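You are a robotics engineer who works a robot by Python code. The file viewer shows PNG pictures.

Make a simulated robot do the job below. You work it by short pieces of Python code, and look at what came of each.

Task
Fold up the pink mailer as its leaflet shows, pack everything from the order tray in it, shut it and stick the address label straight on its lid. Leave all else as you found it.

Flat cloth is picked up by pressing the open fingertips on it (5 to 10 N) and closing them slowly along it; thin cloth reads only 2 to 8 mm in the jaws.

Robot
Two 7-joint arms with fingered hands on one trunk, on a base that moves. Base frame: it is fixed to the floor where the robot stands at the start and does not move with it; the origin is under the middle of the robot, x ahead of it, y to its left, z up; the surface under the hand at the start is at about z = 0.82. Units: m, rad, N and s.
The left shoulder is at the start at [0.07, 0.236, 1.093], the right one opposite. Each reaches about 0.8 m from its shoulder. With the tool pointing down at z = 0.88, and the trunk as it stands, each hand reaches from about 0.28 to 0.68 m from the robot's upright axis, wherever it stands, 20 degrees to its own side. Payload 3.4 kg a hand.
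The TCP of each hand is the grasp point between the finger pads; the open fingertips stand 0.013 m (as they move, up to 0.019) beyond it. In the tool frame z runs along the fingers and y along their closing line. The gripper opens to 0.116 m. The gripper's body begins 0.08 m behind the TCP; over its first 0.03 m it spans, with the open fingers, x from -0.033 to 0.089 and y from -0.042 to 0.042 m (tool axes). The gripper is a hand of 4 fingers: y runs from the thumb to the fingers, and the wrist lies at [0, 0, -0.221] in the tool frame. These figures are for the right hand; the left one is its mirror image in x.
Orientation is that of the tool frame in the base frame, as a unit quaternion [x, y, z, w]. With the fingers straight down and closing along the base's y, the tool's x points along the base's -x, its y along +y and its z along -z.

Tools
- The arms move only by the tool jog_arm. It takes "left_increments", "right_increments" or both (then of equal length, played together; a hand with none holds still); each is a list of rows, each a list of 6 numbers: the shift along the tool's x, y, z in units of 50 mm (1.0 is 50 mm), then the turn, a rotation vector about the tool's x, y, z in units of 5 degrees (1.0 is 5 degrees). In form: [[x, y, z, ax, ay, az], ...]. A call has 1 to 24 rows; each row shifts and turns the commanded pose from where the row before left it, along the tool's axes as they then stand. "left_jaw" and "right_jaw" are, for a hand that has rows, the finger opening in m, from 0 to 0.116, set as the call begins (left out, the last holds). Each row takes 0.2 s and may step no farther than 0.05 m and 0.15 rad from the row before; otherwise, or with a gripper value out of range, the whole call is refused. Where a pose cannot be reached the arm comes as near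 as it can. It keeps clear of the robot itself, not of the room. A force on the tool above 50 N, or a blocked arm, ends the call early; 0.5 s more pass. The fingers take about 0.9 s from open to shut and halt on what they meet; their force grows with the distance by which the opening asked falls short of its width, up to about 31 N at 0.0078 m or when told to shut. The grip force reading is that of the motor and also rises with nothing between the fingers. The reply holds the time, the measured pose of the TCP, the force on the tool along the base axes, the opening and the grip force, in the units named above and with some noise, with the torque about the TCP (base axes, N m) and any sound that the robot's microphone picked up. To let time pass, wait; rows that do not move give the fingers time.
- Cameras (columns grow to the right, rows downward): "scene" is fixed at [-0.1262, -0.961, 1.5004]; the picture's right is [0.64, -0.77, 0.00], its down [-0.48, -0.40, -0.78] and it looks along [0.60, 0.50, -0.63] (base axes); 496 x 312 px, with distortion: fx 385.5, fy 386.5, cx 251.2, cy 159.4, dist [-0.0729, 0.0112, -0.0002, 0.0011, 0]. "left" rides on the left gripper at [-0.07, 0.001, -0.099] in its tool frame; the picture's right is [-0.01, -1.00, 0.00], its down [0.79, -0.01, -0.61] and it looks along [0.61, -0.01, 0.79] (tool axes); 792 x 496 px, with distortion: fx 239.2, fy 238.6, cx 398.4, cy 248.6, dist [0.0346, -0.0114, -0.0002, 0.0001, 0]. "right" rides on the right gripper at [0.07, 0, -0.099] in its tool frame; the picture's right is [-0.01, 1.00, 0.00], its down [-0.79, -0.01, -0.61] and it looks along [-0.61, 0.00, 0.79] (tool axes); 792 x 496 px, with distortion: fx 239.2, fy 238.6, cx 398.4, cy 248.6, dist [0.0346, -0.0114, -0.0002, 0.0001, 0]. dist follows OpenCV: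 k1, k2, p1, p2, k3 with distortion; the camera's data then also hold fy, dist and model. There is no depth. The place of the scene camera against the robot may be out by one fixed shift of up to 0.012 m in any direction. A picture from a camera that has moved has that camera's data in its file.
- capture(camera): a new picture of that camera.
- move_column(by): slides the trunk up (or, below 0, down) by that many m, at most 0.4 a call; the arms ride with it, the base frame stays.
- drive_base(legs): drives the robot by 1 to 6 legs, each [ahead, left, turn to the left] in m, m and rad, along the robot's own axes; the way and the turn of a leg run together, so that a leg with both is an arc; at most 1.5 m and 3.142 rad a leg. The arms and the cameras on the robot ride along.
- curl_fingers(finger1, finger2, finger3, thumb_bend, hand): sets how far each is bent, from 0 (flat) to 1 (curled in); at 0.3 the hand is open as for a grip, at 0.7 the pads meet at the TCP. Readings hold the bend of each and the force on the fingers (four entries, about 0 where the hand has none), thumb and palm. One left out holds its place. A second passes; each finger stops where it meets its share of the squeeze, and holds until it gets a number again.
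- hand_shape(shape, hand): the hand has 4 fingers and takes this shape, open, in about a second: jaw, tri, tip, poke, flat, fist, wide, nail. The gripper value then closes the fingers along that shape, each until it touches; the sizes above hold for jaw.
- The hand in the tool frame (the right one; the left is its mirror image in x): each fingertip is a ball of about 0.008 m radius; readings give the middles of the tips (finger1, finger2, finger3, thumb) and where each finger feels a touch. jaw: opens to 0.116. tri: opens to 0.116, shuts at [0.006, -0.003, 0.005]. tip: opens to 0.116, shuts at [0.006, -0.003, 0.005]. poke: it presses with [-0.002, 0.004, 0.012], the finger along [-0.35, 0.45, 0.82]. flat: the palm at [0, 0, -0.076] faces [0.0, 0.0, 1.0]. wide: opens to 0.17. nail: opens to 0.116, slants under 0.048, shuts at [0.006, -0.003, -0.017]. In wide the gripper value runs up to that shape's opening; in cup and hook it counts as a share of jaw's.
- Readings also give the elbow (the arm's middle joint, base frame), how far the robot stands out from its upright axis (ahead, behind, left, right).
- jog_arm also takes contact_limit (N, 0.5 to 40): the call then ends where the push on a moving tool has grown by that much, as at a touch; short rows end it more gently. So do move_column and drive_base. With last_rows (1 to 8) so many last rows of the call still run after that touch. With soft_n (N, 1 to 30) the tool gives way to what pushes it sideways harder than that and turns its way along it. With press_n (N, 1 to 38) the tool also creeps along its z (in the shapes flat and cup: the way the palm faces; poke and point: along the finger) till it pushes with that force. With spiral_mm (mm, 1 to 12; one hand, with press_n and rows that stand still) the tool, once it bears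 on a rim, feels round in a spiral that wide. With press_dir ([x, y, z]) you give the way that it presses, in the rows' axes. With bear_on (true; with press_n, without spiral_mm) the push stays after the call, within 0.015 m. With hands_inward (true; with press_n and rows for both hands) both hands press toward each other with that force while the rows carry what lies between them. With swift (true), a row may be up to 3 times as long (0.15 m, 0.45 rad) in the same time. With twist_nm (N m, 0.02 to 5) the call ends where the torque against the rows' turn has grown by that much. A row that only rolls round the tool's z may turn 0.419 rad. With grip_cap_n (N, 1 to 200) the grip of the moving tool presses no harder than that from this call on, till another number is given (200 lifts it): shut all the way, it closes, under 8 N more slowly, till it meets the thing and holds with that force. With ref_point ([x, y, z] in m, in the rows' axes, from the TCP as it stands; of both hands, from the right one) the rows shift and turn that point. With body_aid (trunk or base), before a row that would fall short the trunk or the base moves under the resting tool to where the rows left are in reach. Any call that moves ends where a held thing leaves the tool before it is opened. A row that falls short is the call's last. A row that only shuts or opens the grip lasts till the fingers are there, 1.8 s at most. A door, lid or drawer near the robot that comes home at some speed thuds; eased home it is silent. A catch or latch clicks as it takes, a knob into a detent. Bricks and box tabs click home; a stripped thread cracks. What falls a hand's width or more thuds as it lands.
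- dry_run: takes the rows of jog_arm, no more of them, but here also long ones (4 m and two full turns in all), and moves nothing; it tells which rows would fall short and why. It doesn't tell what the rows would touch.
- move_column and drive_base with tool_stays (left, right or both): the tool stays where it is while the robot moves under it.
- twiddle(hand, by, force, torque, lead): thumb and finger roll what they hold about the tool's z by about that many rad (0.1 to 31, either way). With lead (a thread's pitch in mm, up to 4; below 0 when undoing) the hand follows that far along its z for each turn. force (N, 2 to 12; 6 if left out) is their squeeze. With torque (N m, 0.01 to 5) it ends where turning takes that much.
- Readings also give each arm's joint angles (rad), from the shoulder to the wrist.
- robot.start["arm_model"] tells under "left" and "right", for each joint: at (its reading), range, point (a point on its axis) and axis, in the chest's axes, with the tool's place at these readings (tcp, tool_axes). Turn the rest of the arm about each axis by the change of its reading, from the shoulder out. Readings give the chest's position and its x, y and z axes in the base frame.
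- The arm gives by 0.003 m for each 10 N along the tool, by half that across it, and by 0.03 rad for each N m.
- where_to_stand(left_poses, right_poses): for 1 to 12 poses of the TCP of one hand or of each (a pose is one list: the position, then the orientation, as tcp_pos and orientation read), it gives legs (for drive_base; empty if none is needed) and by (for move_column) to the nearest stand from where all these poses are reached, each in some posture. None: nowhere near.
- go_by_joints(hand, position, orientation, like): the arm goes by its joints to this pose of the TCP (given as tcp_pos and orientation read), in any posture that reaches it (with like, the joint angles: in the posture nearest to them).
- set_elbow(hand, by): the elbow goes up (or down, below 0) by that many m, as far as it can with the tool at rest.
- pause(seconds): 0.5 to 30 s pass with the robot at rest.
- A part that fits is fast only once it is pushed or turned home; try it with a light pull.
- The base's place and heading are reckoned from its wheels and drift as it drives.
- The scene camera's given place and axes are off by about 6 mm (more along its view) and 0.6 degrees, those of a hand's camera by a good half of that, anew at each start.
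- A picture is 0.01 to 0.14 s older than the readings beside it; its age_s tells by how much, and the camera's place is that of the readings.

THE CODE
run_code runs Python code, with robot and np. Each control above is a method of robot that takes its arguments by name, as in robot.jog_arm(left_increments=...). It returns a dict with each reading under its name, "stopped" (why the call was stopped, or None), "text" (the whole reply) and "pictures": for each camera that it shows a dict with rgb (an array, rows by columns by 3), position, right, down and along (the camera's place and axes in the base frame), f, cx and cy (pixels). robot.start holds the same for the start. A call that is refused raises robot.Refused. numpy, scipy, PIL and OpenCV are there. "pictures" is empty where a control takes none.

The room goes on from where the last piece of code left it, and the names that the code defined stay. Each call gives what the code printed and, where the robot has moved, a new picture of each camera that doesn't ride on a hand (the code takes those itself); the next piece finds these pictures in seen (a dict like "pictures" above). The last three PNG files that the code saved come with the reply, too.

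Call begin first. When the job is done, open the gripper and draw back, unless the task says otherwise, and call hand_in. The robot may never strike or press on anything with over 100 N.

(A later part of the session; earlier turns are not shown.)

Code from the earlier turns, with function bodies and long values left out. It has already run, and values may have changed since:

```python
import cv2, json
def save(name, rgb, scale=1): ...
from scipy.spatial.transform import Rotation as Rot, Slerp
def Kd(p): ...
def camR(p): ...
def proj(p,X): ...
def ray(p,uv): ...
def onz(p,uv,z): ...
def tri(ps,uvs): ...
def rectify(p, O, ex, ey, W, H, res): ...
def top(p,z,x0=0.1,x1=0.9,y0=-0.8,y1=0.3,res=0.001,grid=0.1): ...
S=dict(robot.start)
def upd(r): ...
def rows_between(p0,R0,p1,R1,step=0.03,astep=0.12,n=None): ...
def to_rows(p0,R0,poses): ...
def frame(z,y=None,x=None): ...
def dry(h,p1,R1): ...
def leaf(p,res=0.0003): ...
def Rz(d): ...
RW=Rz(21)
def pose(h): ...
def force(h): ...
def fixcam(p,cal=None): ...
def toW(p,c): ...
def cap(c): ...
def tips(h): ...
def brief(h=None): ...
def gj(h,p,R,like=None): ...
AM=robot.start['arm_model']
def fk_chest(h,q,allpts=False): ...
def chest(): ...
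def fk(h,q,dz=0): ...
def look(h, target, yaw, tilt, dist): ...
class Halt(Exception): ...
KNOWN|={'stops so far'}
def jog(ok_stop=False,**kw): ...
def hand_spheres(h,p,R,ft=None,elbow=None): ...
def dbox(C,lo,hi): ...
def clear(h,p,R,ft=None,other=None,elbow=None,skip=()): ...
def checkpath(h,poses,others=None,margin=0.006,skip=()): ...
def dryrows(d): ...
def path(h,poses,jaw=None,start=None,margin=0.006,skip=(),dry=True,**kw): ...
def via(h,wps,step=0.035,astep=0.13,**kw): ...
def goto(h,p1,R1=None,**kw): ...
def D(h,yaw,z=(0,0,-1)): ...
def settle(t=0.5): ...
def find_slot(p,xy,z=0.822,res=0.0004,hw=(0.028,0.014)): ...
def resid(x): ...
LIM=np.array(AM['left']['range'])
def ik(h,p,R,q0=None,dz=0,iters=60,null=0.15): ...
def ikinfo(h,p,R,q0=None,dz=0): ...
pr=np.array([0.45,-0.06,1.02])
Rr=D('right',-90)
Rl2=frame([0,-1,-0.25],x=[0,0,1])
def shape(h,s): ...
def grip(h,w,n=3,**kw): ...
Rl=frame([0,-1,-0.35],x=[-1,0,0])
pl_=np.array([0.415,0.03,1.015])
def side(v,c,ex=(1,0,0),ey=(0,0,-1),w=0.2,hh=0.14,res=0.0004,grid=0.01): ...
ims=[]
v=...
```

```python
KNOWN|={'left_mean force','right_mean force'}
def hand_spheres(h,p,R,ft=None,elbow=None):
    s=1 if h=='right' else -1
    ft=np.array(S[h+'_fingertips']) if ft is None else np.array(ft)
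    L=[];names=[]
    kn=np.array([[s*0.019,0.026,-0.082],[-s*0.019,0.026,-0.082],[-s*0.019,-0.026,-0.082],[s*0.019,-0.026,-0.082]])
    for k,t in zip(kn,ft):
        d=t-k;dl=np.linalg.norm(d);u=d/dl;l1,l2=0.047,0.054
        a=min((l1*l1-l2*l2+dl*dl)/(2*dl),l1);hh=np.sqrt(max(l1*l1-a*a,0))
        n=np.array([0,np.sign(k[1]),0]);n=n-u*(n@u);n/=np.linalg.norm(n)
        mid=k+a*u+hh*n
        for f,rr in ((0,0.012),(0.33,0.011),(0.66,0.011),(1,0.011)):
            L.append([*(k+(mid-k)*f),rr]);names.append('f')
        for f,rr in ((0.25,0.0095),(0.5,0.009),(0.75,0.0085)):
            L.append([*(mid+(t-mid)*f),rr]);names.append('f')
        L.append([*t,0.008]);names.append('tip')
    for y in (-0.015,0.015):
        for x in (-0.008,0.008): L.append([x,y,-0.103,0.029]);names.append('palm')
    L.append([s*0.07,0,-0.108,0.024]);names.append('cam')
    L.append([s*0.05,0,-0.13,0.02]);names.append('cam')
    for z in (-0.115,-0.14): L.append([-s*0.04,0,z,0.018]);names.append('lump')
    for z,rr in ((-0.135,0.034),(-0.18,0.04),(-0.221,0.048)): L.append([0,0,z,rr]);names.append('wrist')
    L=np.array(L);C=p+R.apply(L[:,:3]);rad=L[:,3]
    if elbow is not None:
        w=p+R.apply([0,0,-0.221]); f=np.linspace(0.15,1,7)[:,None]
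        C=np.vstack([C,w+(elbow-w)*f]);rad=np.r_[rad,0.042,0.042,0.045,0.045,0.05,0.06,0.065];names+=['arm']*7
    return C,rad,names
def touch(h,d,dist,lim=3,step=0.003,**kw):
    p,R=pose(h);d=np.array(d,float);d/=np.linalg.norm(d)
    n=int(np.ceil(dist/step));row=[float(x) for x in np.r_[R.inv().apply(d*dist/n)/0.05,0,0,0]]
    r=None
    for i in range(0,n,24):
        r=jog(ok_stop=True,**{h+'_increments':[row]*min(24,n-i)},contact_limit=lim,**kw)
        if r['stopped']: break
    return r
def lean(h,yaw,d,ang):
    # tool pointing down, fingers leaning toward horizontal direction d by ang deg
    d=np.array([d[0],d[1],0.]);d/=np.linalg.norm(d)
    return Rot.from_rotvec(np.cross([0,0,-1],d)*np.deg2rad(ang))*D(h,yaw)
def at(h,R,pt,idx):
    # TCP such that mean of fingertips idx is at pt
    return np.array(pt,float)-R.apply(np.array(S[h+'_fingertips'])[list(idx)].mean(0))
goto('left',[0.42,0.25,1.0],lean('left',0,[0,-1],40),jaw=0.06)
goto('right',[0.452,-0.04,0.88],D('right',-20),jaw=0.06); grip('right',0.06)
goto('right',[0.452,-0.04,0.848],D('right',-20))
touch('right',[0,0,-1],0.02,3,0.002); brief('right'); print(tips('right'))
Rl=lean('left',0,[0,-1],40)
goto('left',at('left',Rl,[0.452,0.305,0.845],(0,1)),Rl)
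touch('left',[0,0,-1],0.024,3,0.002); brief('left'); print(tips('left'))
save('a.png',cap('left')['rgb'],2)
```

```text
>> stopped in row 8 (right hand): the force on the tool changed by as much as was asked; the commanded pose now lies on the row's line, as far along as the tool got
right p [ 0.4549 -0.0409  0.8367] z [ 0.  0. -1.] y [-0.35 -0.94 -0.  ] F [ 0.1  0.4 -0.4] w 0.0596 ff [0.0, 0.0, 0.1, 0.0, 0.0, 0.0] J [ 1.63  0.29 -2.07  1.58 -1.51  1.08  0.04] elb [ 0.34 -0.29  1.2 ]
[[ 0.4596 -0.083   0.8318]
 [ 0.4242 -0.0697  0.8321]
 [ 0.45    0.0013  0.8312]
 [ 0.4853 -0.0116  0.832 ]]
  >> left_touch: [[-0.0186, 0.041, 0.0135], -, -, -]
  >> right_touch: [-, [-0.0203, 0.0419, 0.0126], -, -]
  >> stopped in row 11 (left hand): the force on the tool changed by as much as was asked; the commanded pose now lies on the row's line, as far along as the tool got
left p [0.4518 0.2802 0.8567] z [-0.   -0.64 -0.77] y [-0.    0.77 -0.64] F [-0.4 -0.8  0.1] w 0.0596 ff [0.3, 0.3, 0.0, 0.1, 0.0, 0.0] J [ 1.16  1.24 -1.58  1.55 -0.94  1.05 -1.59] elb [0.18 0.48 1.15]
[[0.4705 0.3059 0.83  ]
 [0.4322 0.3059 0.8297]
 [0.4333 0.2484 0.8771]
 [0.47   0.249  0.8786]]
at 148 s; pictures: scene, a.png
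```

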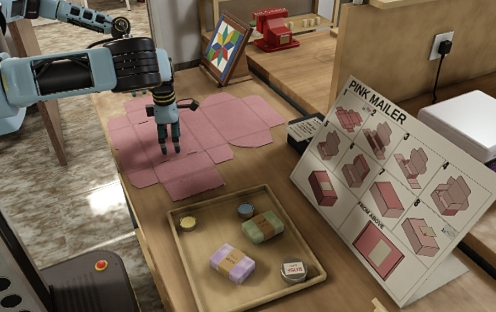

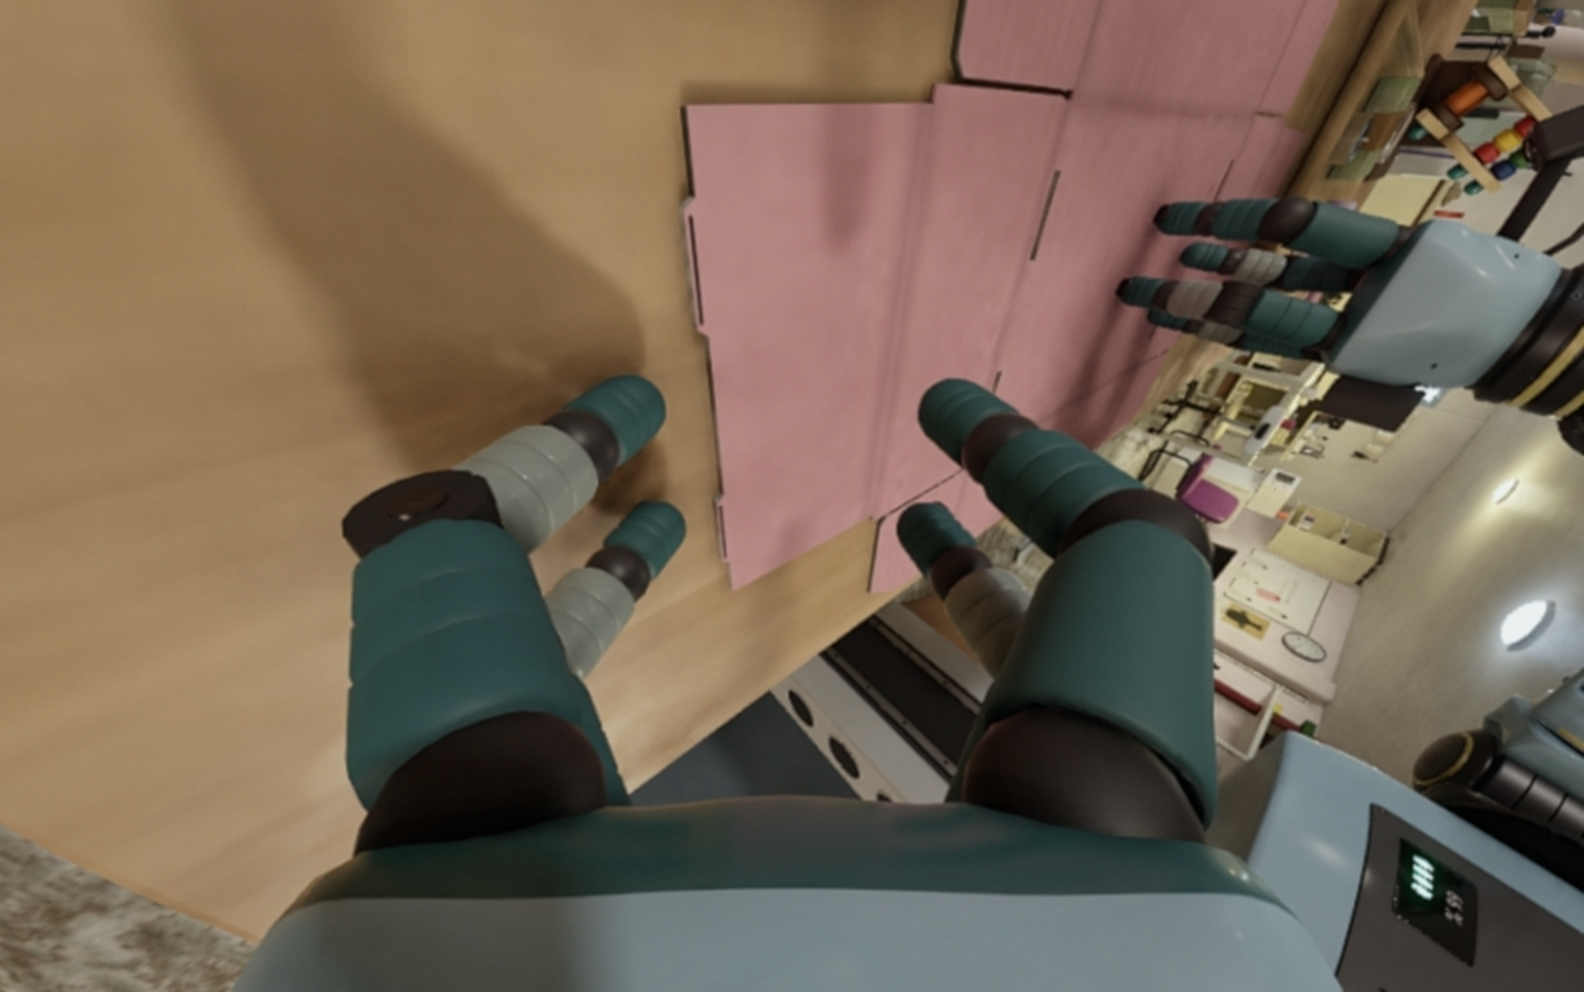

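```python
def hold(h,n=8,rows=5,**kw):
    return jog(**{h+'_increments':[[0]*6]*rows},press_n=n,bear_on=True,**kw)
def mf(h):
    k=h+'_mean force'
    return RW.apply(S[k]) if k in S else force(h)
def shift(h,d,n=1,still=0,**kw):
    p,R=pose(h);row=[float(x) for x in np.r_[R.inv().apply(np.array(d,float)/n)/0.05,0,0,0]]
    return jog(**{h+'_increments':[row]*n+[[0]*6]*still},**kw)
hold('right',10); brief('right')
shift('left',[0,0,-0.0005],still=3); print(mf('left'),tips('left')[:2].mean(0))
for i in range(9):
    shift('left',[0,-0.003,0],still=3); f=mf('left'); print(i,f.round(2),tips('left')[:2].mean(0),S['left_finger forces'],mf('right').round(1))
    if np.linalg.norm(f)>7: break
save('a.png',cap('left')['rgb'],2)
```

```text
>> left_touch: [[-0.0177, 0.0422, 0.014], -, -, -]
  >> right_still pressing with: 10
  >> right_touch: [[0.0178, 0.0404, 0.0131], [-0.0183, 0.0423, 0.0127], [-0.0192, -0.0412, 0.013], [0.016, -0.0418, 0.0131]]
right p [ 0.453  -0.0405  0.8355] z [ 0.  0. -1.] y [-0.35 -0.94 -0.  ] F [-0.9  0.6  8. ] w 0.0597 ff [1.4, 3.6, 2.1, 0.0, 1.8, 0.1] J [ 1.63  0.29 -2.07  1.57 -1.51  1.08  0.04] elb [ 0.34 -0.29  1.2 ]
  >> left_touch: [[-0.0188, 0.0419, 0.013], [0.0182, 0.0418, 0.0124], -, -]
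  >> right_still pressing with: 10
  >> right_touch: [[0.0177, 0.0416, 0.013], -, [-0.0219, -0.0414, 0.0124], -]
[-0.2237  0.4711  1.58  ] [0.4505 0.3066 0.8278]
  >> left_touch: [[-0.0187, 0.0417, 0.0133], -, -, -]
  >> right_still pressing with: 10
  >> right_touch: [-, [-0.0189, 0.0411, 0.0132], [-0.0186, -0.0421, 0.0129], -]
0 [-0.06  0.9   2.62] [0.4506 0.303  0.8284] [2.6, 0.1, 0.0, 0.1, 0.0, 0.0] [ 1.8 -0.7 10.7]
  >> left_touch: [[-0.0175, 0.0412, 0.0124], -, -, -]
  >> right_still pressing with: 10
  >> right_touch: [[0.0181, 0.0421, 0.0129], [-0.0194, 0.0413, 0.0135], [-0.0181, -0.0422, 0.013], -]
1 [0.01 0.79 2.27] [0.4501 0.3004 0.8291] [2.0, 0.1, 0.1, 0.0, 0.0, 0.0] [ 1.8 -0.8  9.7]
  >> left_touch: [[-0.0178, 0.043, 0.0135], -, -, -]
  >> right_still pressing with: 10
  >> right_touch: [[0.0174, 0.0409, 0.013], [-0.0191, 0.0416, 0.0136], [-0.0187, -0.0424, 0.0126], -]
2 [-0.23  0.73  2.33] [0.4516 0.298  0.83  ] [2.1, 0.0, 0.1, 0.1, 0.0, 0.0] [ 1.9 -0.   9.8]
  >> left_touch: [[-0.0181, 0.0421, 0.0129], -, -, -]
  >> right_still pressing with: 10
  >> right_touch: [[0.0186, 0.0407, 0.013], [-0.0188, 0.0419, 0.0128], [-0.0189, -0.0417, 0.0133], -]
3 [0.12 1.17 2.14] [0.4506 0.2933 0.8289] [2.5, 0.0, 0.0, 0.0, 0.0, 0.0] [ 2.7  0.2 11.1]
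  >> left_touch: [[-0.0189, 0.0418, 0.0128], -, -, -]
  >> right_still pressing with: 10
  >> right_touch: [-, [-0.0182, 0.0403, 0.0131], [-0.018, -0.0419, 0.0144], -]
4 [-0.03  1.01  2.29] [0.4504 0.2907 0.83  ] [2.3, 0.0, 0.1, 0.0, 0.0, 0.0] [ 1.9  0.5 10.4]
  >> left_touch: [[-0.0176, 0.0418, 0.0137], -, -, -]
  >> right_still pressing with: 10
  >> right_touch: [[0.0183, 0.0422, 0.0129], [-0.0191, 0.0413, 0.0127], [-0.0187, -0.0418, 0.0129], -]
5 [0.19 0.49 2.19] [0.4508 0.2876 0.829 ] [1.5, 0.2, 0.0, 0.0, 0.0, 0.0] [-0.   0.2  9. ]
  >> left_touch: [[-0.0187, 0.042, 0.012], [0.0194, 0.0411, 0.0128], -, -]
  >> right_still pressing with: 10
  >> right_touch: [[0.0179, 0.0414, 0.0133], [-0.019, 0.0429, 0.013], [-0.0189, -0.0421, 0.0129], -]
6 [0.08 0.67 2.22] [0.4497 0.285  0.8279] [0.8, 1.6, 0.1, 0.0, 0.0, 0.1] [ 0.6 -0.7  9.8]
  >> left_touch: [[-0.0186, 0.0394, 0.0122], [0.0198, 0.0402, 0.0122], -, -]
  >> right_still pressing with: 10
  >> right_touch: [-, [-0.02, 0.042, 0.0128], [-0.0197, -0.0416, 0.0132], [0.016, -0.0419, 0.0121]]
7 [-0.45  2.63  3.  ] [0.4506 0.2826 0.8285] [1.2, 1.9, 0.0, 0.1, 0.0, 0.1] [-0.6 -0.5  9.8]
  >> left_touch: [[-0.0138, 0.0406, 0.0133], [0.0201, 0.0398, 0.0115], -, -]
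  >> right_still pressing with: 10
  >> right_touch: [[0.0195, 0.042, 0.0124], [-0.0184, 0.0411, 0.0132], [-0.0183, -0.041, 0.0131], -]
8 [0.06 5.78 4.51] [0.451  0.281  0.8293] [0.6, 8.2, 0.1, 0.1, 0.0, 0.1] [-0.  -1.1 10.4]
at 163 s; pictures: scene, a.png
```

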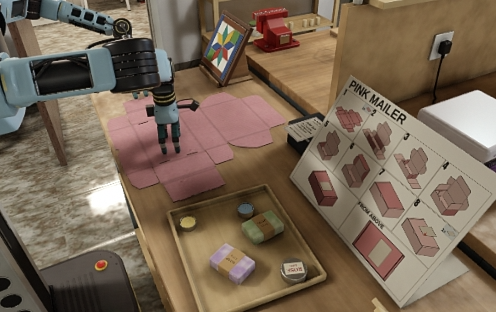

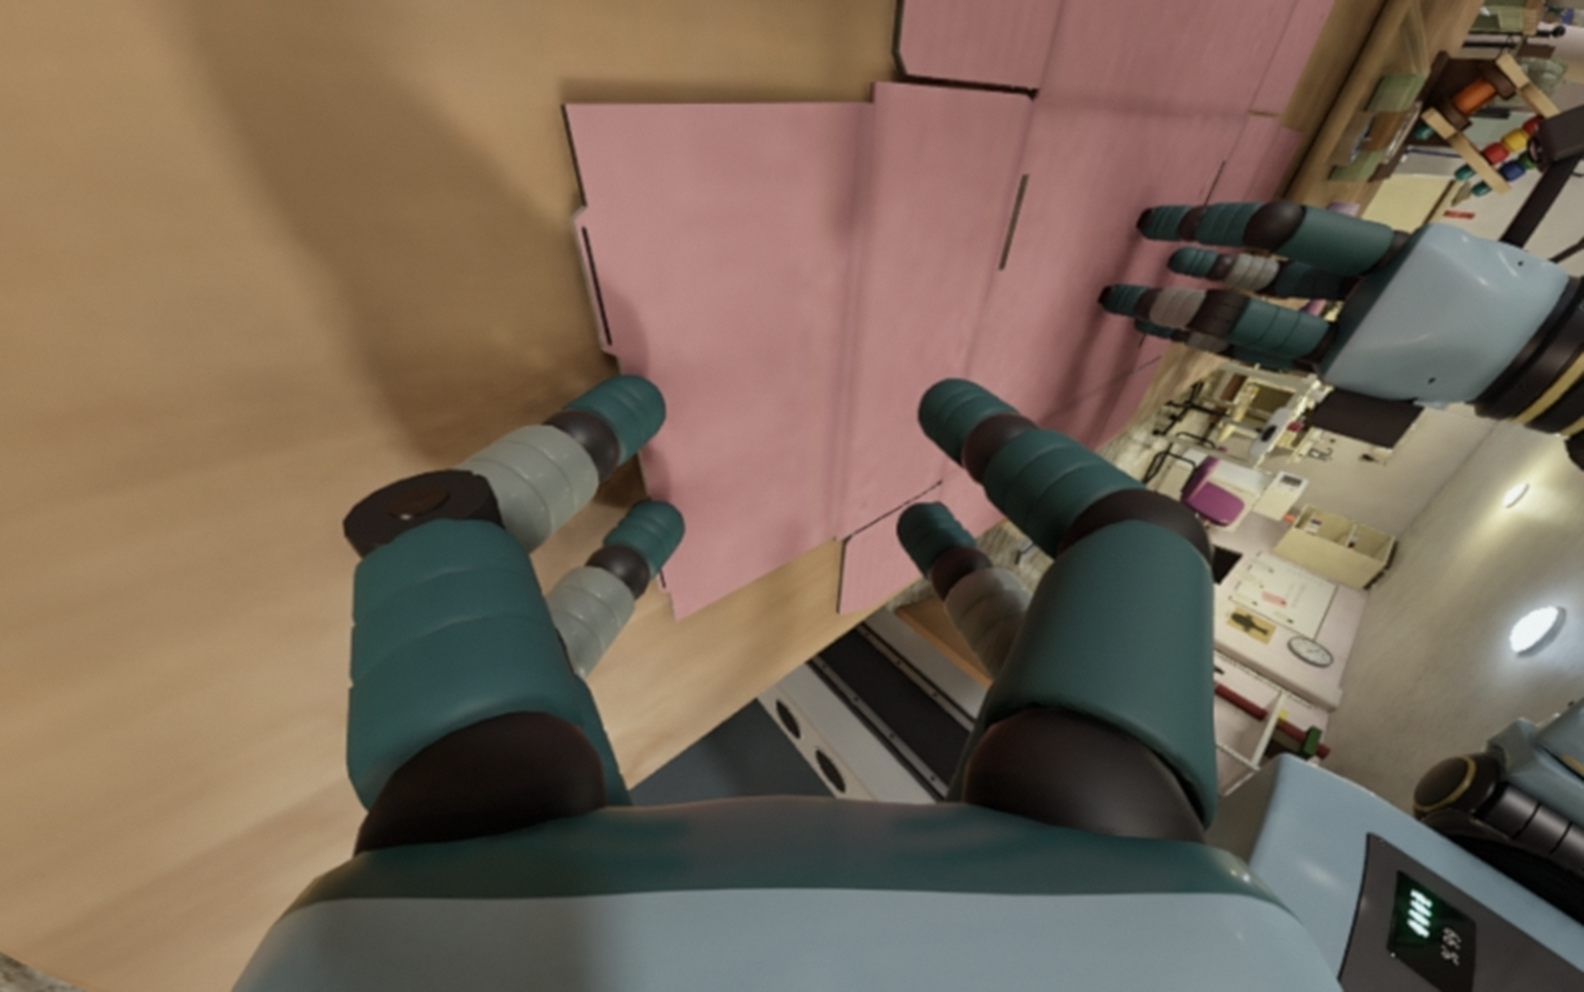

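```python
KNOWN|={'left_touch','right_touch','left_still pressing with','right_still pressing with'}
ims=[]
for i in range(6):
    shift('left',[0,0,0.002],still=3); f=mf('left'); print(i,f.round(2),tips('left')[:2].mean(0),S['left_finger forces'],S['left_touch'],mf('right').round(1))
    ims.append(cv2.resize(cap('left')['rgb'][20:330,220:480],None,fx=2,fy=2,interpolation=cv2.INTER_CUBIC))
save('a.png',np.vstack([np.hstack(ims[:3]),np.hstack(ims[3:])]))
```

```text
0 [0.66 4.74 1.58] [0.4509 0.2802 0.8313] [0.2, 6.4, 0.1, 0.0, 0.0, 0.0] [None, [0.0211, 0.0414, 0.0127], None, None] [ 0.7 -1.8  8.8]
1 [0.78 4.1  0.07] [0.451  0.2787 0.832 ] [0.5, 5.0, 0.0, 0.1, 0.1, 0.0] [[-0.0149, 0.0407, 0.0127], [0.0215, 0.0423, 0.0132], None, None] [ 0.3 -1.   9.6]
2 [-0.42  4.24 -0.1 ] [0.4505 0.2792 0.8326] [0.1, 4.3, 0.0, 0.0, 0.0, 0.1] [None, [0.0225, 0.0402, 0.0131], None, None] [ 0.7 -0.6  9.4]
3 [0.73 3.28 0.47] [0.4512 0.2779 0.8355] [0.0, 3.1, 0.0, 0.0, 0.1, 0.0] [None, [0.0217, 0.0405, 0.0125], None, None] [-0.6 -0.6  9.8]
4 [0.94 2.38 0.04] [0.4509 0.2793 0.8367] [0.0, 2.8, 0.0, 0.0, 0.0, 0.0] [None, [0.022, 0.041, 0.0125], None, None] [-0.9 -0.3  9.3]
5 [-0.17  2.02  0.19] [0.4498 0.2794 0.8398] [0.4, 1.9, 0.0, 0.1, 0.0, 0.0] [[-0.0192, 0.0402, 0.0126], [0.022, 0.0413, 0.0135], None, None] [-0.1  0.4  9.5]
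at 171 s; pictures: scene, a.png
```

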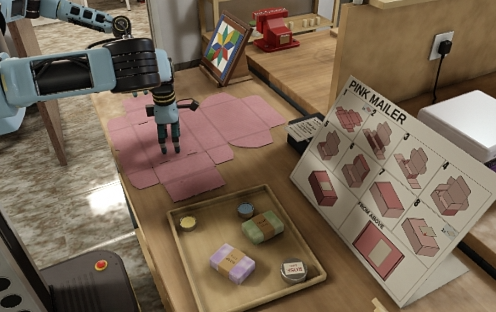

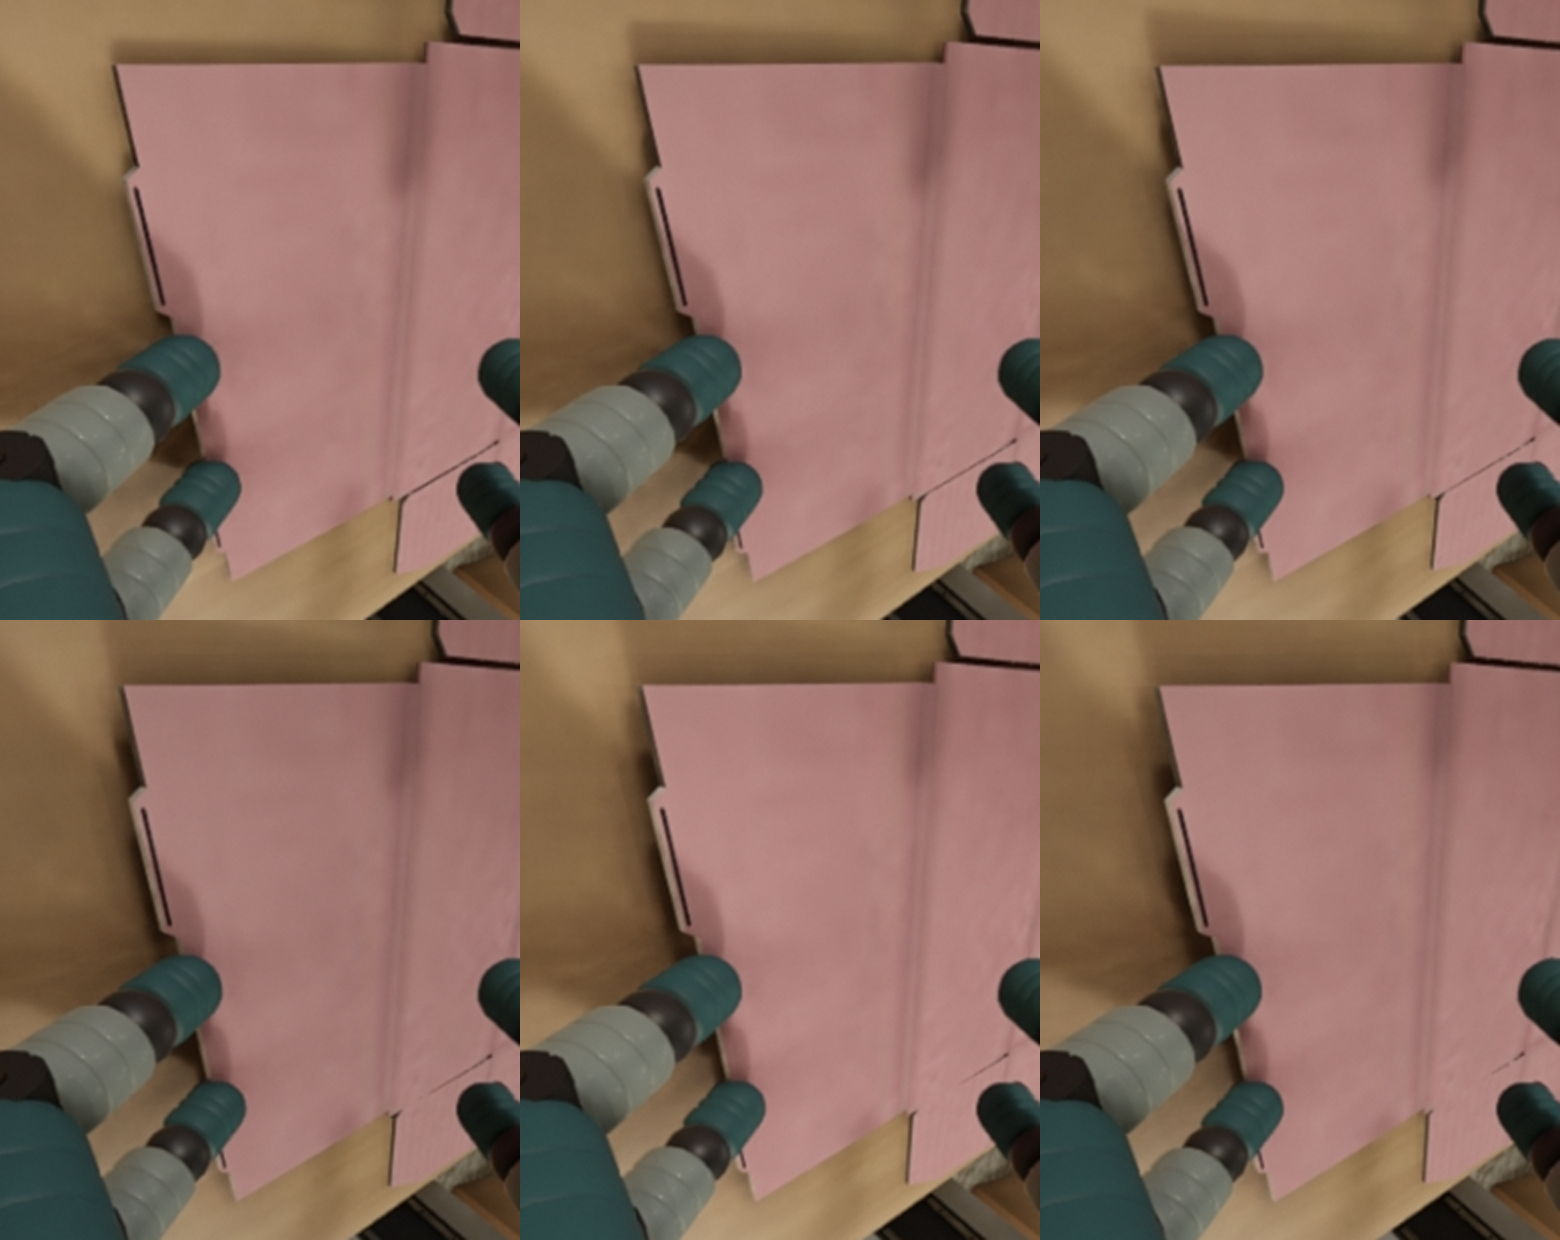

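```python
shift('left',[0,0,-0.008],n=3); shift('left',[0,0.012,0.0],n=2); shift('left',[0,0.01,0.05],n=2)
for ang in (0,10,20,30,40):
    R=lean('left',90,[1,0],ang); print(ang,end=' '); ikinfo('left',at('left',R,[0.298,0.07,0.83],(0,1)),R)
    print(ang,end=' '); ikinfo('left',at('left',R,[0.298,0.07,0.83],(0,1)),R,dz=0.1)
R=lean('left',90,[1,0],30)
p0,R0=pose('left')
poses=rows_between(p0,R0,at('left',R,[0.29,0.08,0.86],(0,1)),R)
print(robot.dry_run(left_increments=to_rows(p0,R0,poses))['text']); print(clear('left',*poses[-1]))
```

```text
0 left err 0.0000 q [ 1.25  0.59 -1.72  2.07 -1.97  1.42  1.53] margin 0.45 j4 elb [0.3  0.37 1.11]
0 left err 0.0000 q [ 1.    0.53 -1.75  1.84 -2.19  1.29  1.45] margin 0.67 j5 elb [0.28 0.35 1.16]
10 left err 0.0000 q [ 1.25  0.6  -1.77  2.2  -2.19  1.45  1.68] margin 0.32 j4 elb [0.3  0.37 1.11]
10 left err 0.0000 q [ 1.    0.55 -1.81  1.96 -2.43  1.31  1.61] margin 0.43 j5 elb [0.27 0.36 1.16]
20 left err 0.0000 q [ 1.26  0.58 -1.85  2.3  -2.41  1.51  1.83] margin 0.21 j4 elb [0.3  0.37 1.11]
20 left err 0.0000 q [ 1.09  0.52 -1.99  2.06 -2.64  1.33  1.85] margin 0.22 j5 elb [0.29 0.35 1.17]
30 left err 0.0000 q [ 1.38  0.49 -2.05  2.37 -2.58  1.56  2.06] margin 0.14 j4 elb [0.32 0.34 1.13]
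30 left err 0.0000 q [ 1.22  0.39 -2.22  2.1  -2.79  1.39  2.14] margin 0.07 j5 elb [0.31 0.32 1.19]
40 left err 0.0000 q [ 1.54  0.27 -2.27  2.4  -2.67  1.63  2.37] margin 0.11 j4 elb [0.34 0.29 1.17]
40 left err 0.1025 q [-1.05 -0.4  -0.22  2.15 -2.86  0.47 -0.74] margin 0.00 j2 elb [-0.13  0.13  1.15]
left hand would fall short: row 9, 10, 11, 12, 13, 14 (row 9: joint 4 at its end (1 is at the shoulder); short by 0.006 m and 0.035 rad; another posture of the arm reaches the last pose; with body_aid the robot looks for a place from which the rows are in reach)
left fingertips at the last pose, as now bent (base frame): [[0.308, -0.012, 0.86], [0.294, -0.047, 0.861], [0.356, -0.071, 0.898], [0.368, -0.036, 0.899]]
{'other': (np.float64(0.08264007095600591), 'f/lump'), 'frame': (np.float64(0.365910316741348), 'tip'), 'holder': (np.float64(0.44582795901417044), 'tip'), 'leaf0': (np.float64(0.49260001958471156), 'tip'), 'leaf1': (np.float64(0.5194023996745816), 'tip'), 'leaf2': (np.float64(0.5682788998436156), 'f'), 'tray': (np.float64(0.3542465044816232), 'lump'), 'table': (np.float64(0.0495567639573294), 'f'), 'wall': (np.float64(0.6019214102712166), 'tip')}
at 174 s; pictures: scene
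```

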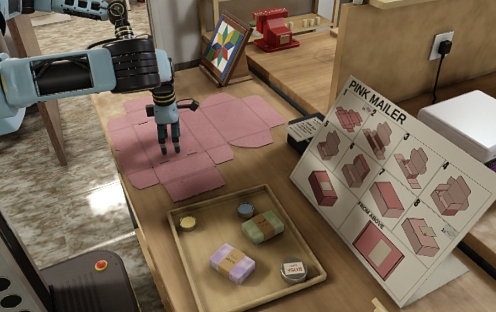

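```python
shift('right',[0,0,0.02],n=2)
goto('right',[0.468,-0.055,0.85],D('right',0))
touch('right',[0,0,-1],0.02,3,0.003); hold('right',14); brief('right')
goto('left',[0.38,0.24,0.93],D('left',45))
shape('left','nail'); grip('left',0.036,5); print(S['left_fingertips'])
R=lean('left',90,[1,0],10)
goto('left',at('left',R,[0.294,0.08,0.86],(0,1)),R); 
goto('left',at('left',R,[0.294,0.08,0.838],(0,1)),R); brief('left'); print(tips('left'))
v=cap('left'); save('a.png',v['rgb'],2); save('b.png',top(v,0.823,0.25,0.5,-0.15,0.15,0.0003,grid=0.05))
```

```text
>> stopped in row 7 (right hand): the force on the tool changed by as much as was asked; the commanded pose now lies on the row's line, as far along as the tool got
right p [ 0.4685 -0.055   0.8367] z [ 0.  0. -1.] y [ 0. -1. -0.] F [-2.3 -0.5 14.5] w 0.0596 ff [3.6, 5.4, 0.9, 0.0, 4.6, 0.1] J [ 1.61  0.32 -2.05  1.53 -1.52  1.1  -0.38] elb [ 0.34 -0.3   1.19]
[[-0.019, 0.0246, -0.0166], [0.0183, 0.0251, -0.0167], [0.0188, -0.0251, -0.0179], [-0.0186, -0.0248, -0.0168]]
left p [0.3204 0.0814 0.8244] z [ 0.18 -0.   -0.98] y [-0.98  0.   -0.18] F [-0.2 -0.1  0.6] w 0.0348 ff [0.0, 0.0, 0.0, 0.0, 0.0, 0.2] J [ 1.12  0.66 -1.74  2.24 -2.31  1.47  1.66] elb [0.28 0.38 1.09]
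[[0.2933 0.1005 0.8363]
 [0.2927 0.0632 0.8365]
 [0.3419 0.0627 0.8465]
 [0.3419 0.1001 0.8452]]
at 190 s; pictures: scene, a.png, b.png
```

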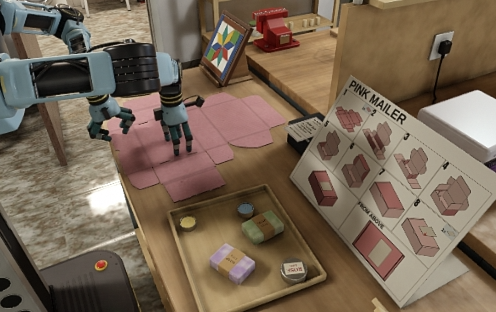

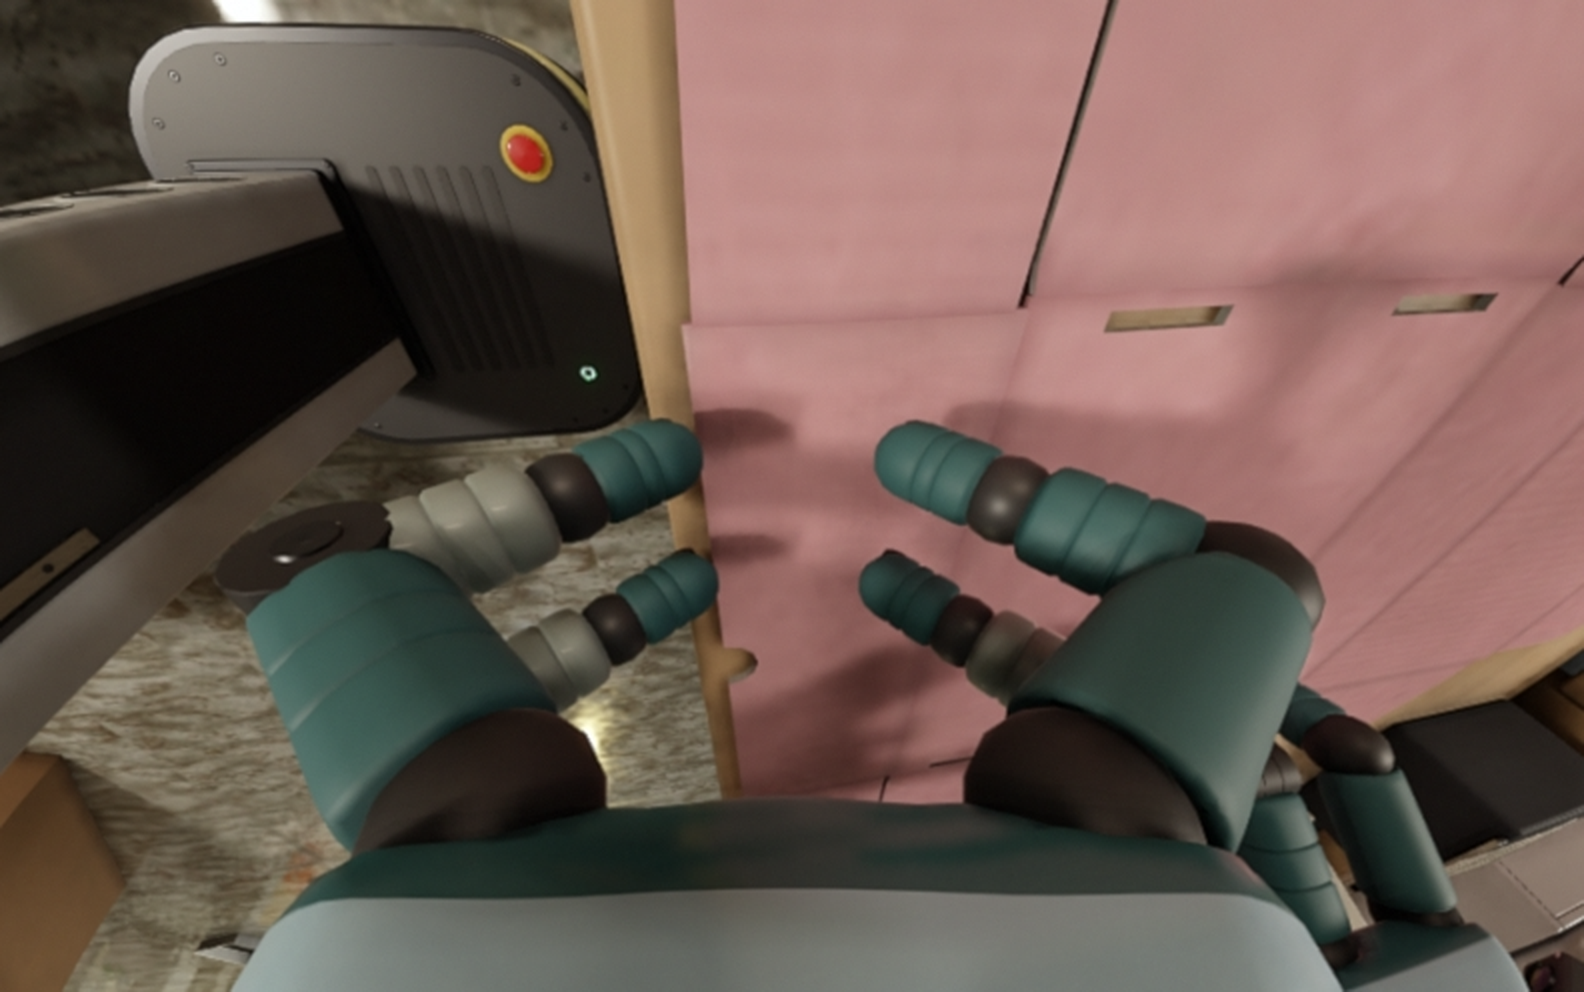

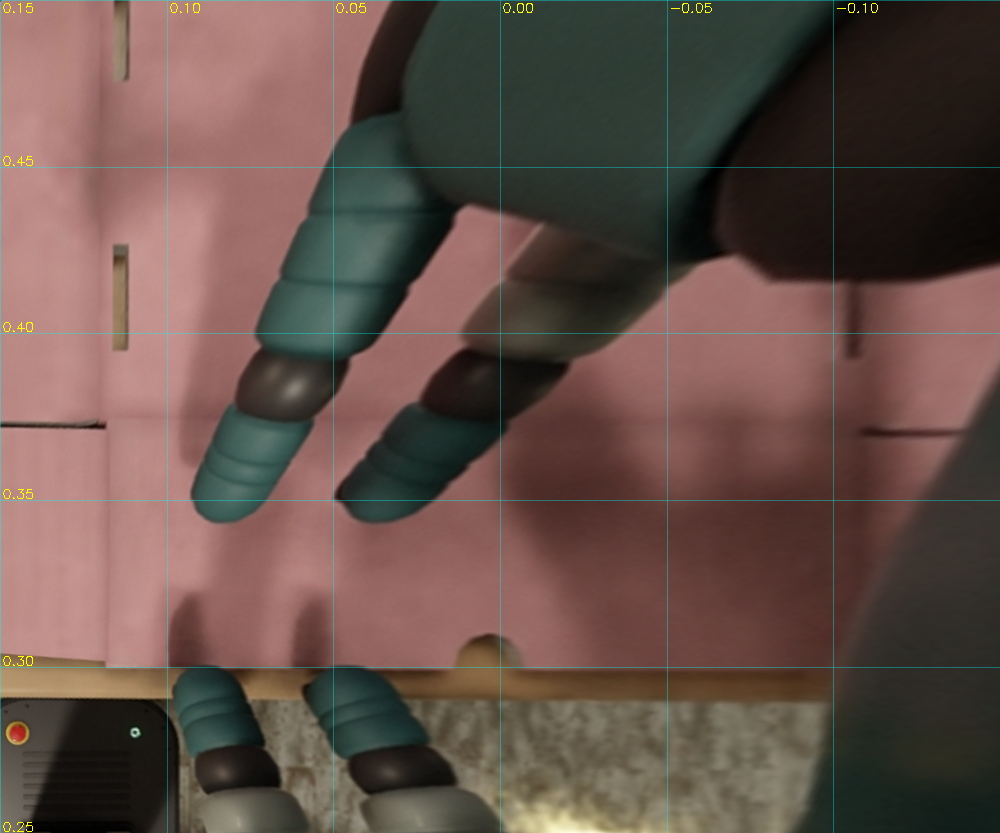

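```python
def arc_poses(h,c,axis,ang,n,frac=0.0,dr=0.0,idx=(0,1),off=(0,0,0),start=None):
    p0,R0=start if start else pose(h)
    loc=np.array(S[h+'_fingertips'])[list(idx)].mean(0)
    t0=p0+R0.apply(loc)+np.array(off,float)
    axis=np.array(axis,float);axis/=np.linalg.norm(axis);c=np.array(c,float)
    r=t0-c;along=axis*(r@axis);r=r-along;rn=np.linalg.norm(r)
    out=[]
    for i in range(1,n+1):
        a=np.deg2rad(ang)*i/n
        t=c+along+Rot.from_rotvec(axis*a).apply(r*(1+dr*i/n/rn))-np.array(off,float)
        R=Rot.from_rotvec(axis*a*frac)*R0
        out.append((t-R.apply(loc),R))
    return out
def seat(h,d,fmax=4.0,step=0.002,nmax=12):
    d=np.array(d,float);d/=np.linalg.norm(d)
    for i in range(nmax):
        shift(h,d*step,still=2); f=mf(h)
        print('  seat',i,f.round(1),tips(h)[:2].mean(0),S[h+'_finger forces'][:4])
        if -f@d>fmax: return True
    return False
touch('left',[0,0,-1],0.010,2,0.001); print(tips('left')[:2].mean(0),S['left_touch'])
shift('left',[0,0,-0.0005],still=3); print(mf('left'))
seat('left',[1,0,0],4,0.002,6)
```

```text
>> stopped in row 10 (left hand): the force on the tool changed by as much as was asked; the commanded pose now lies on the row's line, as far along as the tool got
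[0.2938 0.0796 0.8288] [[-0.0208, 0.0235, -0.0079], [0.0155, 0.0242, -0.0081], None, None]
[0.1022 0.4034 1.43  ]
  seat 0 [-1.3  0.4  3.6] [0.2955 0.0797 0.8297] [2.9, 0.9, 0.0, 0.0]
  seat 1 [-3.3  0.4  4.1] [0.2958 0.0798 0.8293] [4.0, 1.2, 0.0, 0.1]
  seat 2 [-5.   0.2  4.9] [0.2968 0.0802 0.8297] [3.8, 3.1, 0.1, 0.1]
at 197 s; pictures: scene
```

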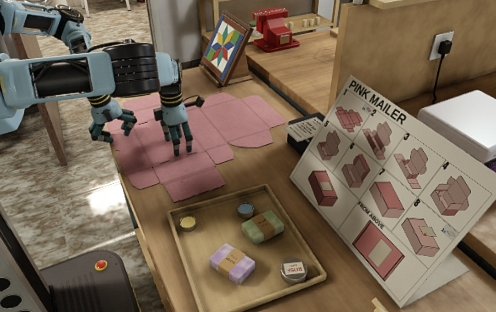

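```python
XF=0.376
ims=[]
def still(poses,n=2): return poses+[poses[-1]]*n
for k,(a,n) in enumerate([(5,3),(5,3),(10,3),(10,3),(10,3),(10,3)]):
    path('left',still(arc_poses('left',[XF,0,0.822],[0,1,0],a,n,frac=0.0,off=(0.002,0,-0.008)),3),margin=-0.002)
    t=tips('left')[:2].mean(0); print(k,mf('left').round(2),t,S['left_finger forces'][:4],S['left_touch'],mf('right').round(1))
    ims.append(cap('left')['rgb'][0:400,140:660])
save('a.png',np.vstack([np.hstack(ims[:3]),np.hstack(ims[3:])]))
```

```text
0 [-2.96  0.29 -0.91] [0.299  0.0804 0.8356] [1.6, 1.6, 0.0, 0.1] [[-0.016, 0.0232, -0.0078], [0.022, 0.0236, -0.0081], None, None] [ 1.1 -0.4 13.6]
1 [-0.12  0.38 -0.2 ] [0.3013 0.0801 0.8417] [0.0, 0.0, 0.1, 0.0] None [ 0.5 -1.4 13.8]
2 [-0.09 -0.05 -0.05] [0.3046 0.0807 0.8547] [0.1, 0.1, 0.1, 0.1] None [-0.1 -0.8 13.6]
3 [0.03 0.08 0.21] [0.3105 0.0802 0.866 ] [0.0, 0.1, 0.0, 0.0] None [-0.2  0.  13.8]
4 [0.03 0.37 0.02] [0.3159 0.0799 0.8768] [0.1, 0.0, 0.0, 0.0] None [ 0.1 -0.2 13.7]
5 [ 0.19  0.15 -0.22] [0.3254 0.0801 0.8847] [0.0, 0.0, 0.0, 0.1] None [ 0.   0.  13.7]
at 207 s; pictures: scene, a.png
```

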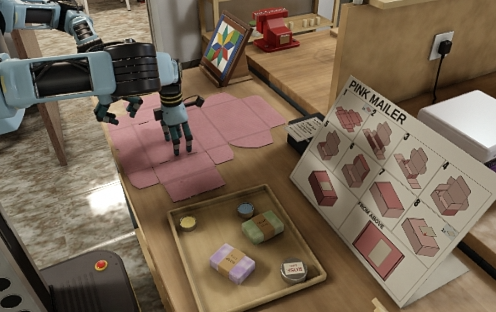

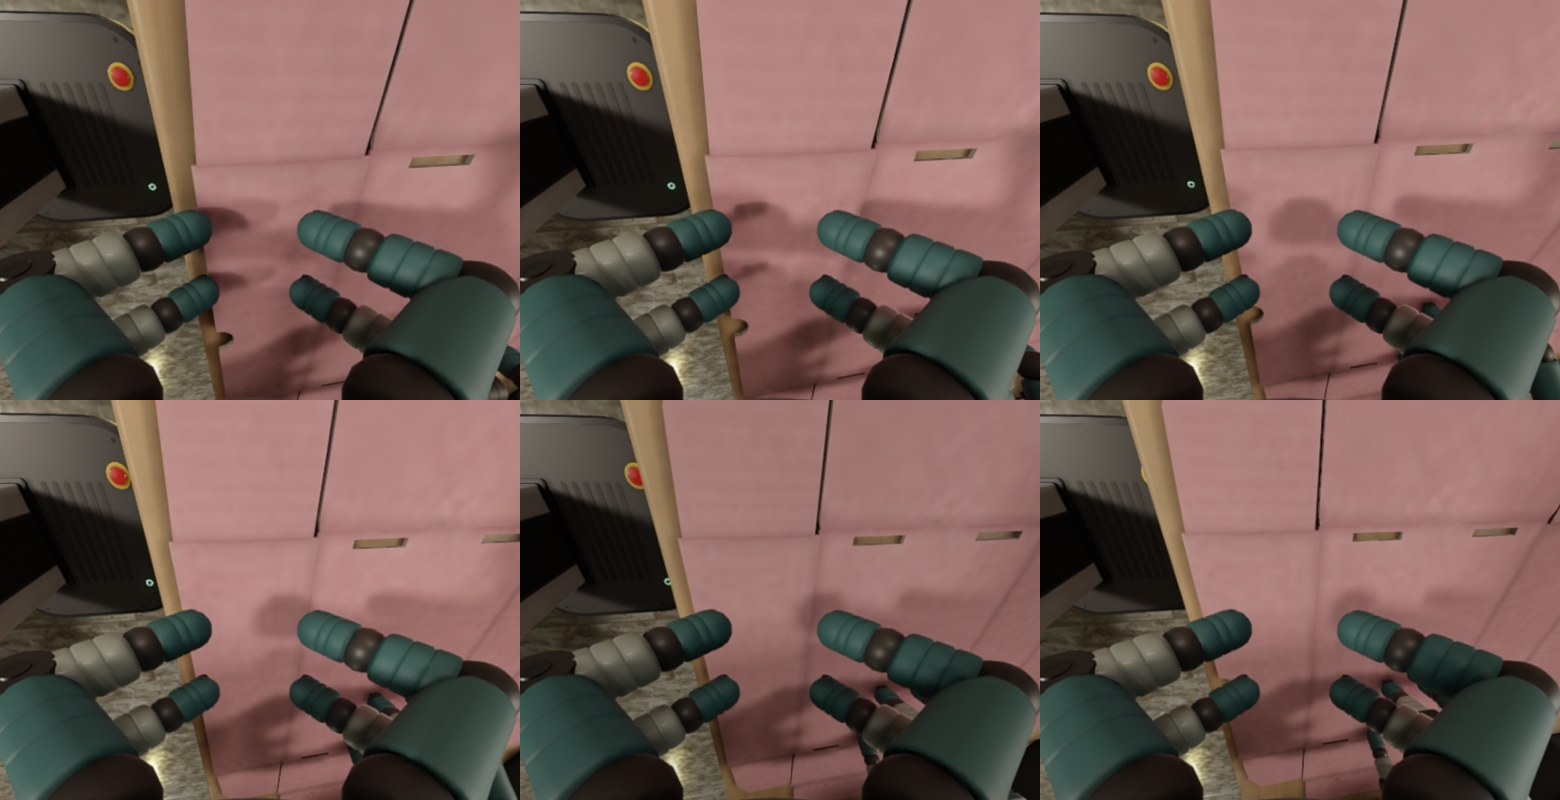

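```python
goto('left',[0.33,0.12,0.92],lean('left',90,[1,0],10))
shift('right',[0,0,0.015],n=2); grip('right',0.116,5)
goto('right',[0.475,-0.005,0.845],D('right',0))
touch('right',[0,0,-1],0.02,3,0.003); 
p,R=pose('right'); row=[float(x) for x in np.r_[R.inv().apply([-0.0025,0,0])/0.05,0,0,0]]
jog(right_increments=[[0]*6]*3+[row]*10+[[0]*6]*3,press_n=6); brief('right'); print(S['right_touch'],mf('right'))
v=cap('left'); save('a.png',top(v,0.823,0.22,0.55,-0.2,0.2,0.0004,grid=0.05))
```

```text
>> stopped in row 6 (right hand): the force on the tool changed by as much as was asked; the commanded pose now lies on the row's line, as far along as the tool got
right p [ 0.4503 -0.0038  0.8351] z [-0. -0. -1.] y [-0.01 -1.    0.  ] F [2.  1.  5.9] w 0.1148 ff [1.2, 1.9, 1.2, 0.0, 1.3, 0.0] J [ 1.58  0.18 -2.02  1.48 -1.52  1.12 -0.27] elb [ 0.35 -0.26  1.19]
[[0.0186, 0.0659, 0.0112], [-0.0188, 0.0659, 0.0116], [-0.0185, -0.0665, 0.0111], [0.0181, -0.0671, 0.0109]] [ 1.7475 -0.004   5.68  ]
at 217 s; pictures: scene, a.png
```

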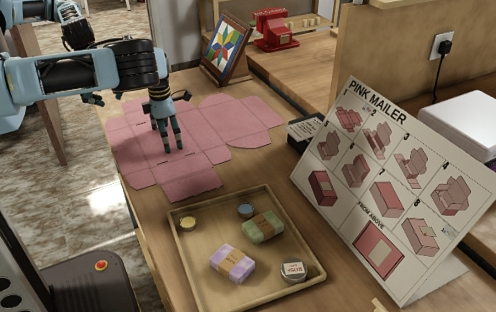

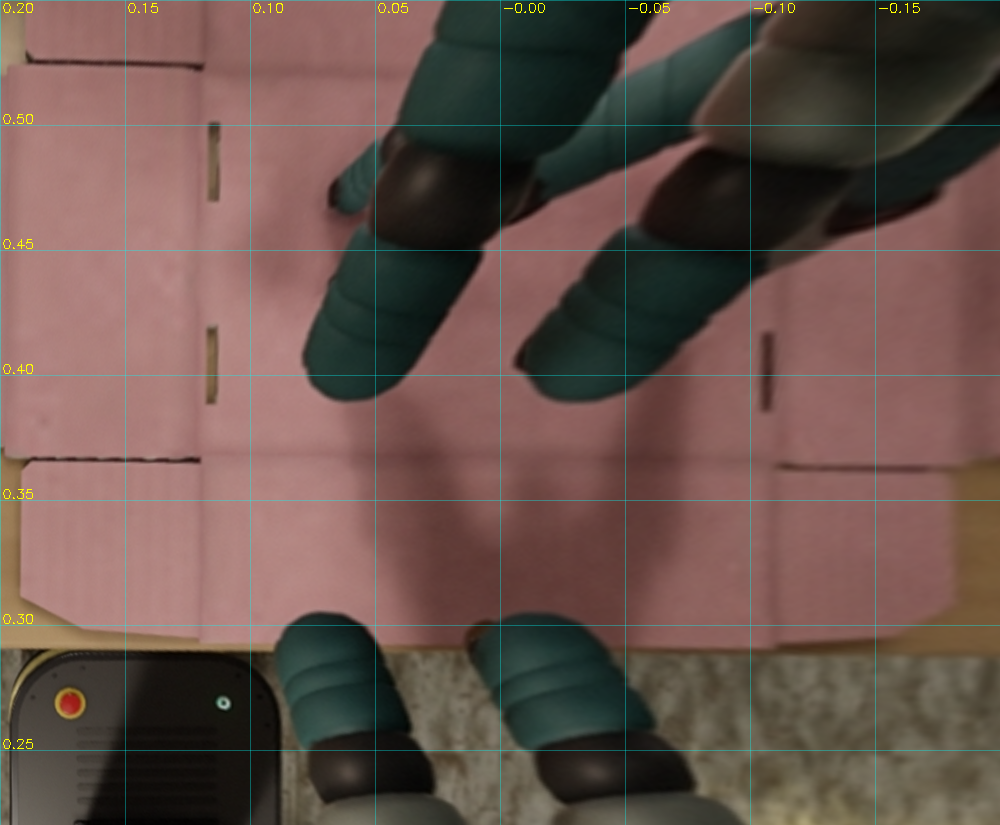

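```python
def slots_seen(v,guess,z=0.823):
    out=[]
    for g in guess:
        X=find_slot(v,g,z); out.append(None if X is None else X[:2].round(4))
    return out
shift('right',[0,0,0.012],n=2)
goto('right',[0.475,-0.005,0.845],D('right',0))
touch('right',[0,0,-1],0.02,3,0.003); 
p,R=pose('right'); row=[float(x) for x in np.r_[R.inv().apply([-0.001,0,0])/0.05,0,0,0]]
jog(right_increments=[[0]*6]*6,press_n=14); print(mf('right'))
for i in range(3):
    jog(right_increments=[row]*6,press_n=14); print(pose('right')[0],force('right'),S['right_touch'],tips('right').mean(0))
    v=cap('left'); print(slots_seen(v,[[0.395,0.115],[0.475,0.115],[0.395,-0.107]]))
save('a.png',top(v,0.823,0.22,0.55,-0.2,0.2,0.0004,grid=0.05))
```

```text
>> stopped in row 6 (right hand): the force on the tool changed by as much as was asked; the commanded pose now lies on the row's line, as far along as the tool got
[-0.6198 -0.3665 11.29  ]
[ 0.4733 -0.0043  0.8351] [ 5.8439 -0.4346 14.7   ] [[0.0191, 0.0659, 0.0108], [-0.0183, 0.0657, 0.0112], [-0.0186, -0.0667, 0.0112], [0.0193, -0.0657, 0.0109]] [ 0.4733 -0.0039  0.8304]
[array([0.403 , 0.1152]), array([0.4848, 0.1146]), array([ 0.4006, -0.1069])]
[ 0.4661 -0.0036  0.8328] [ 5.9815  1.4392 14.    ] [[0.0188, 0.0648, 0.0108], [-0.0197, 0.0655, 0.01], [-0.019, -0.0653, 0.0102], [0.02, -0.0665, 0.011]] [ 0.4662 -0.0033  0.8281]
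[array([0.4004, 0.1156]), array([0.4824, 0.1147]), array([ 0.398 , -0.1067])]
[ 0.4597 -0.0044  0.8338] [ 5.1338  0.5782 12.9   ] [[0.0188, 0.0662, 0.0109], [-0.0194, 0.0665, 0.0109], [-0.019, -0.0666, 0.0105], [0.0188, -0.0665, 0.0109]] [ 0.4597 -0.0045  0.8291]
[array([0.3993, 0.1156]), array([0.481 , 0.1147]), array([ 0.3964, -0.1065])]
at 227 s; pictures: scene, a.png
```

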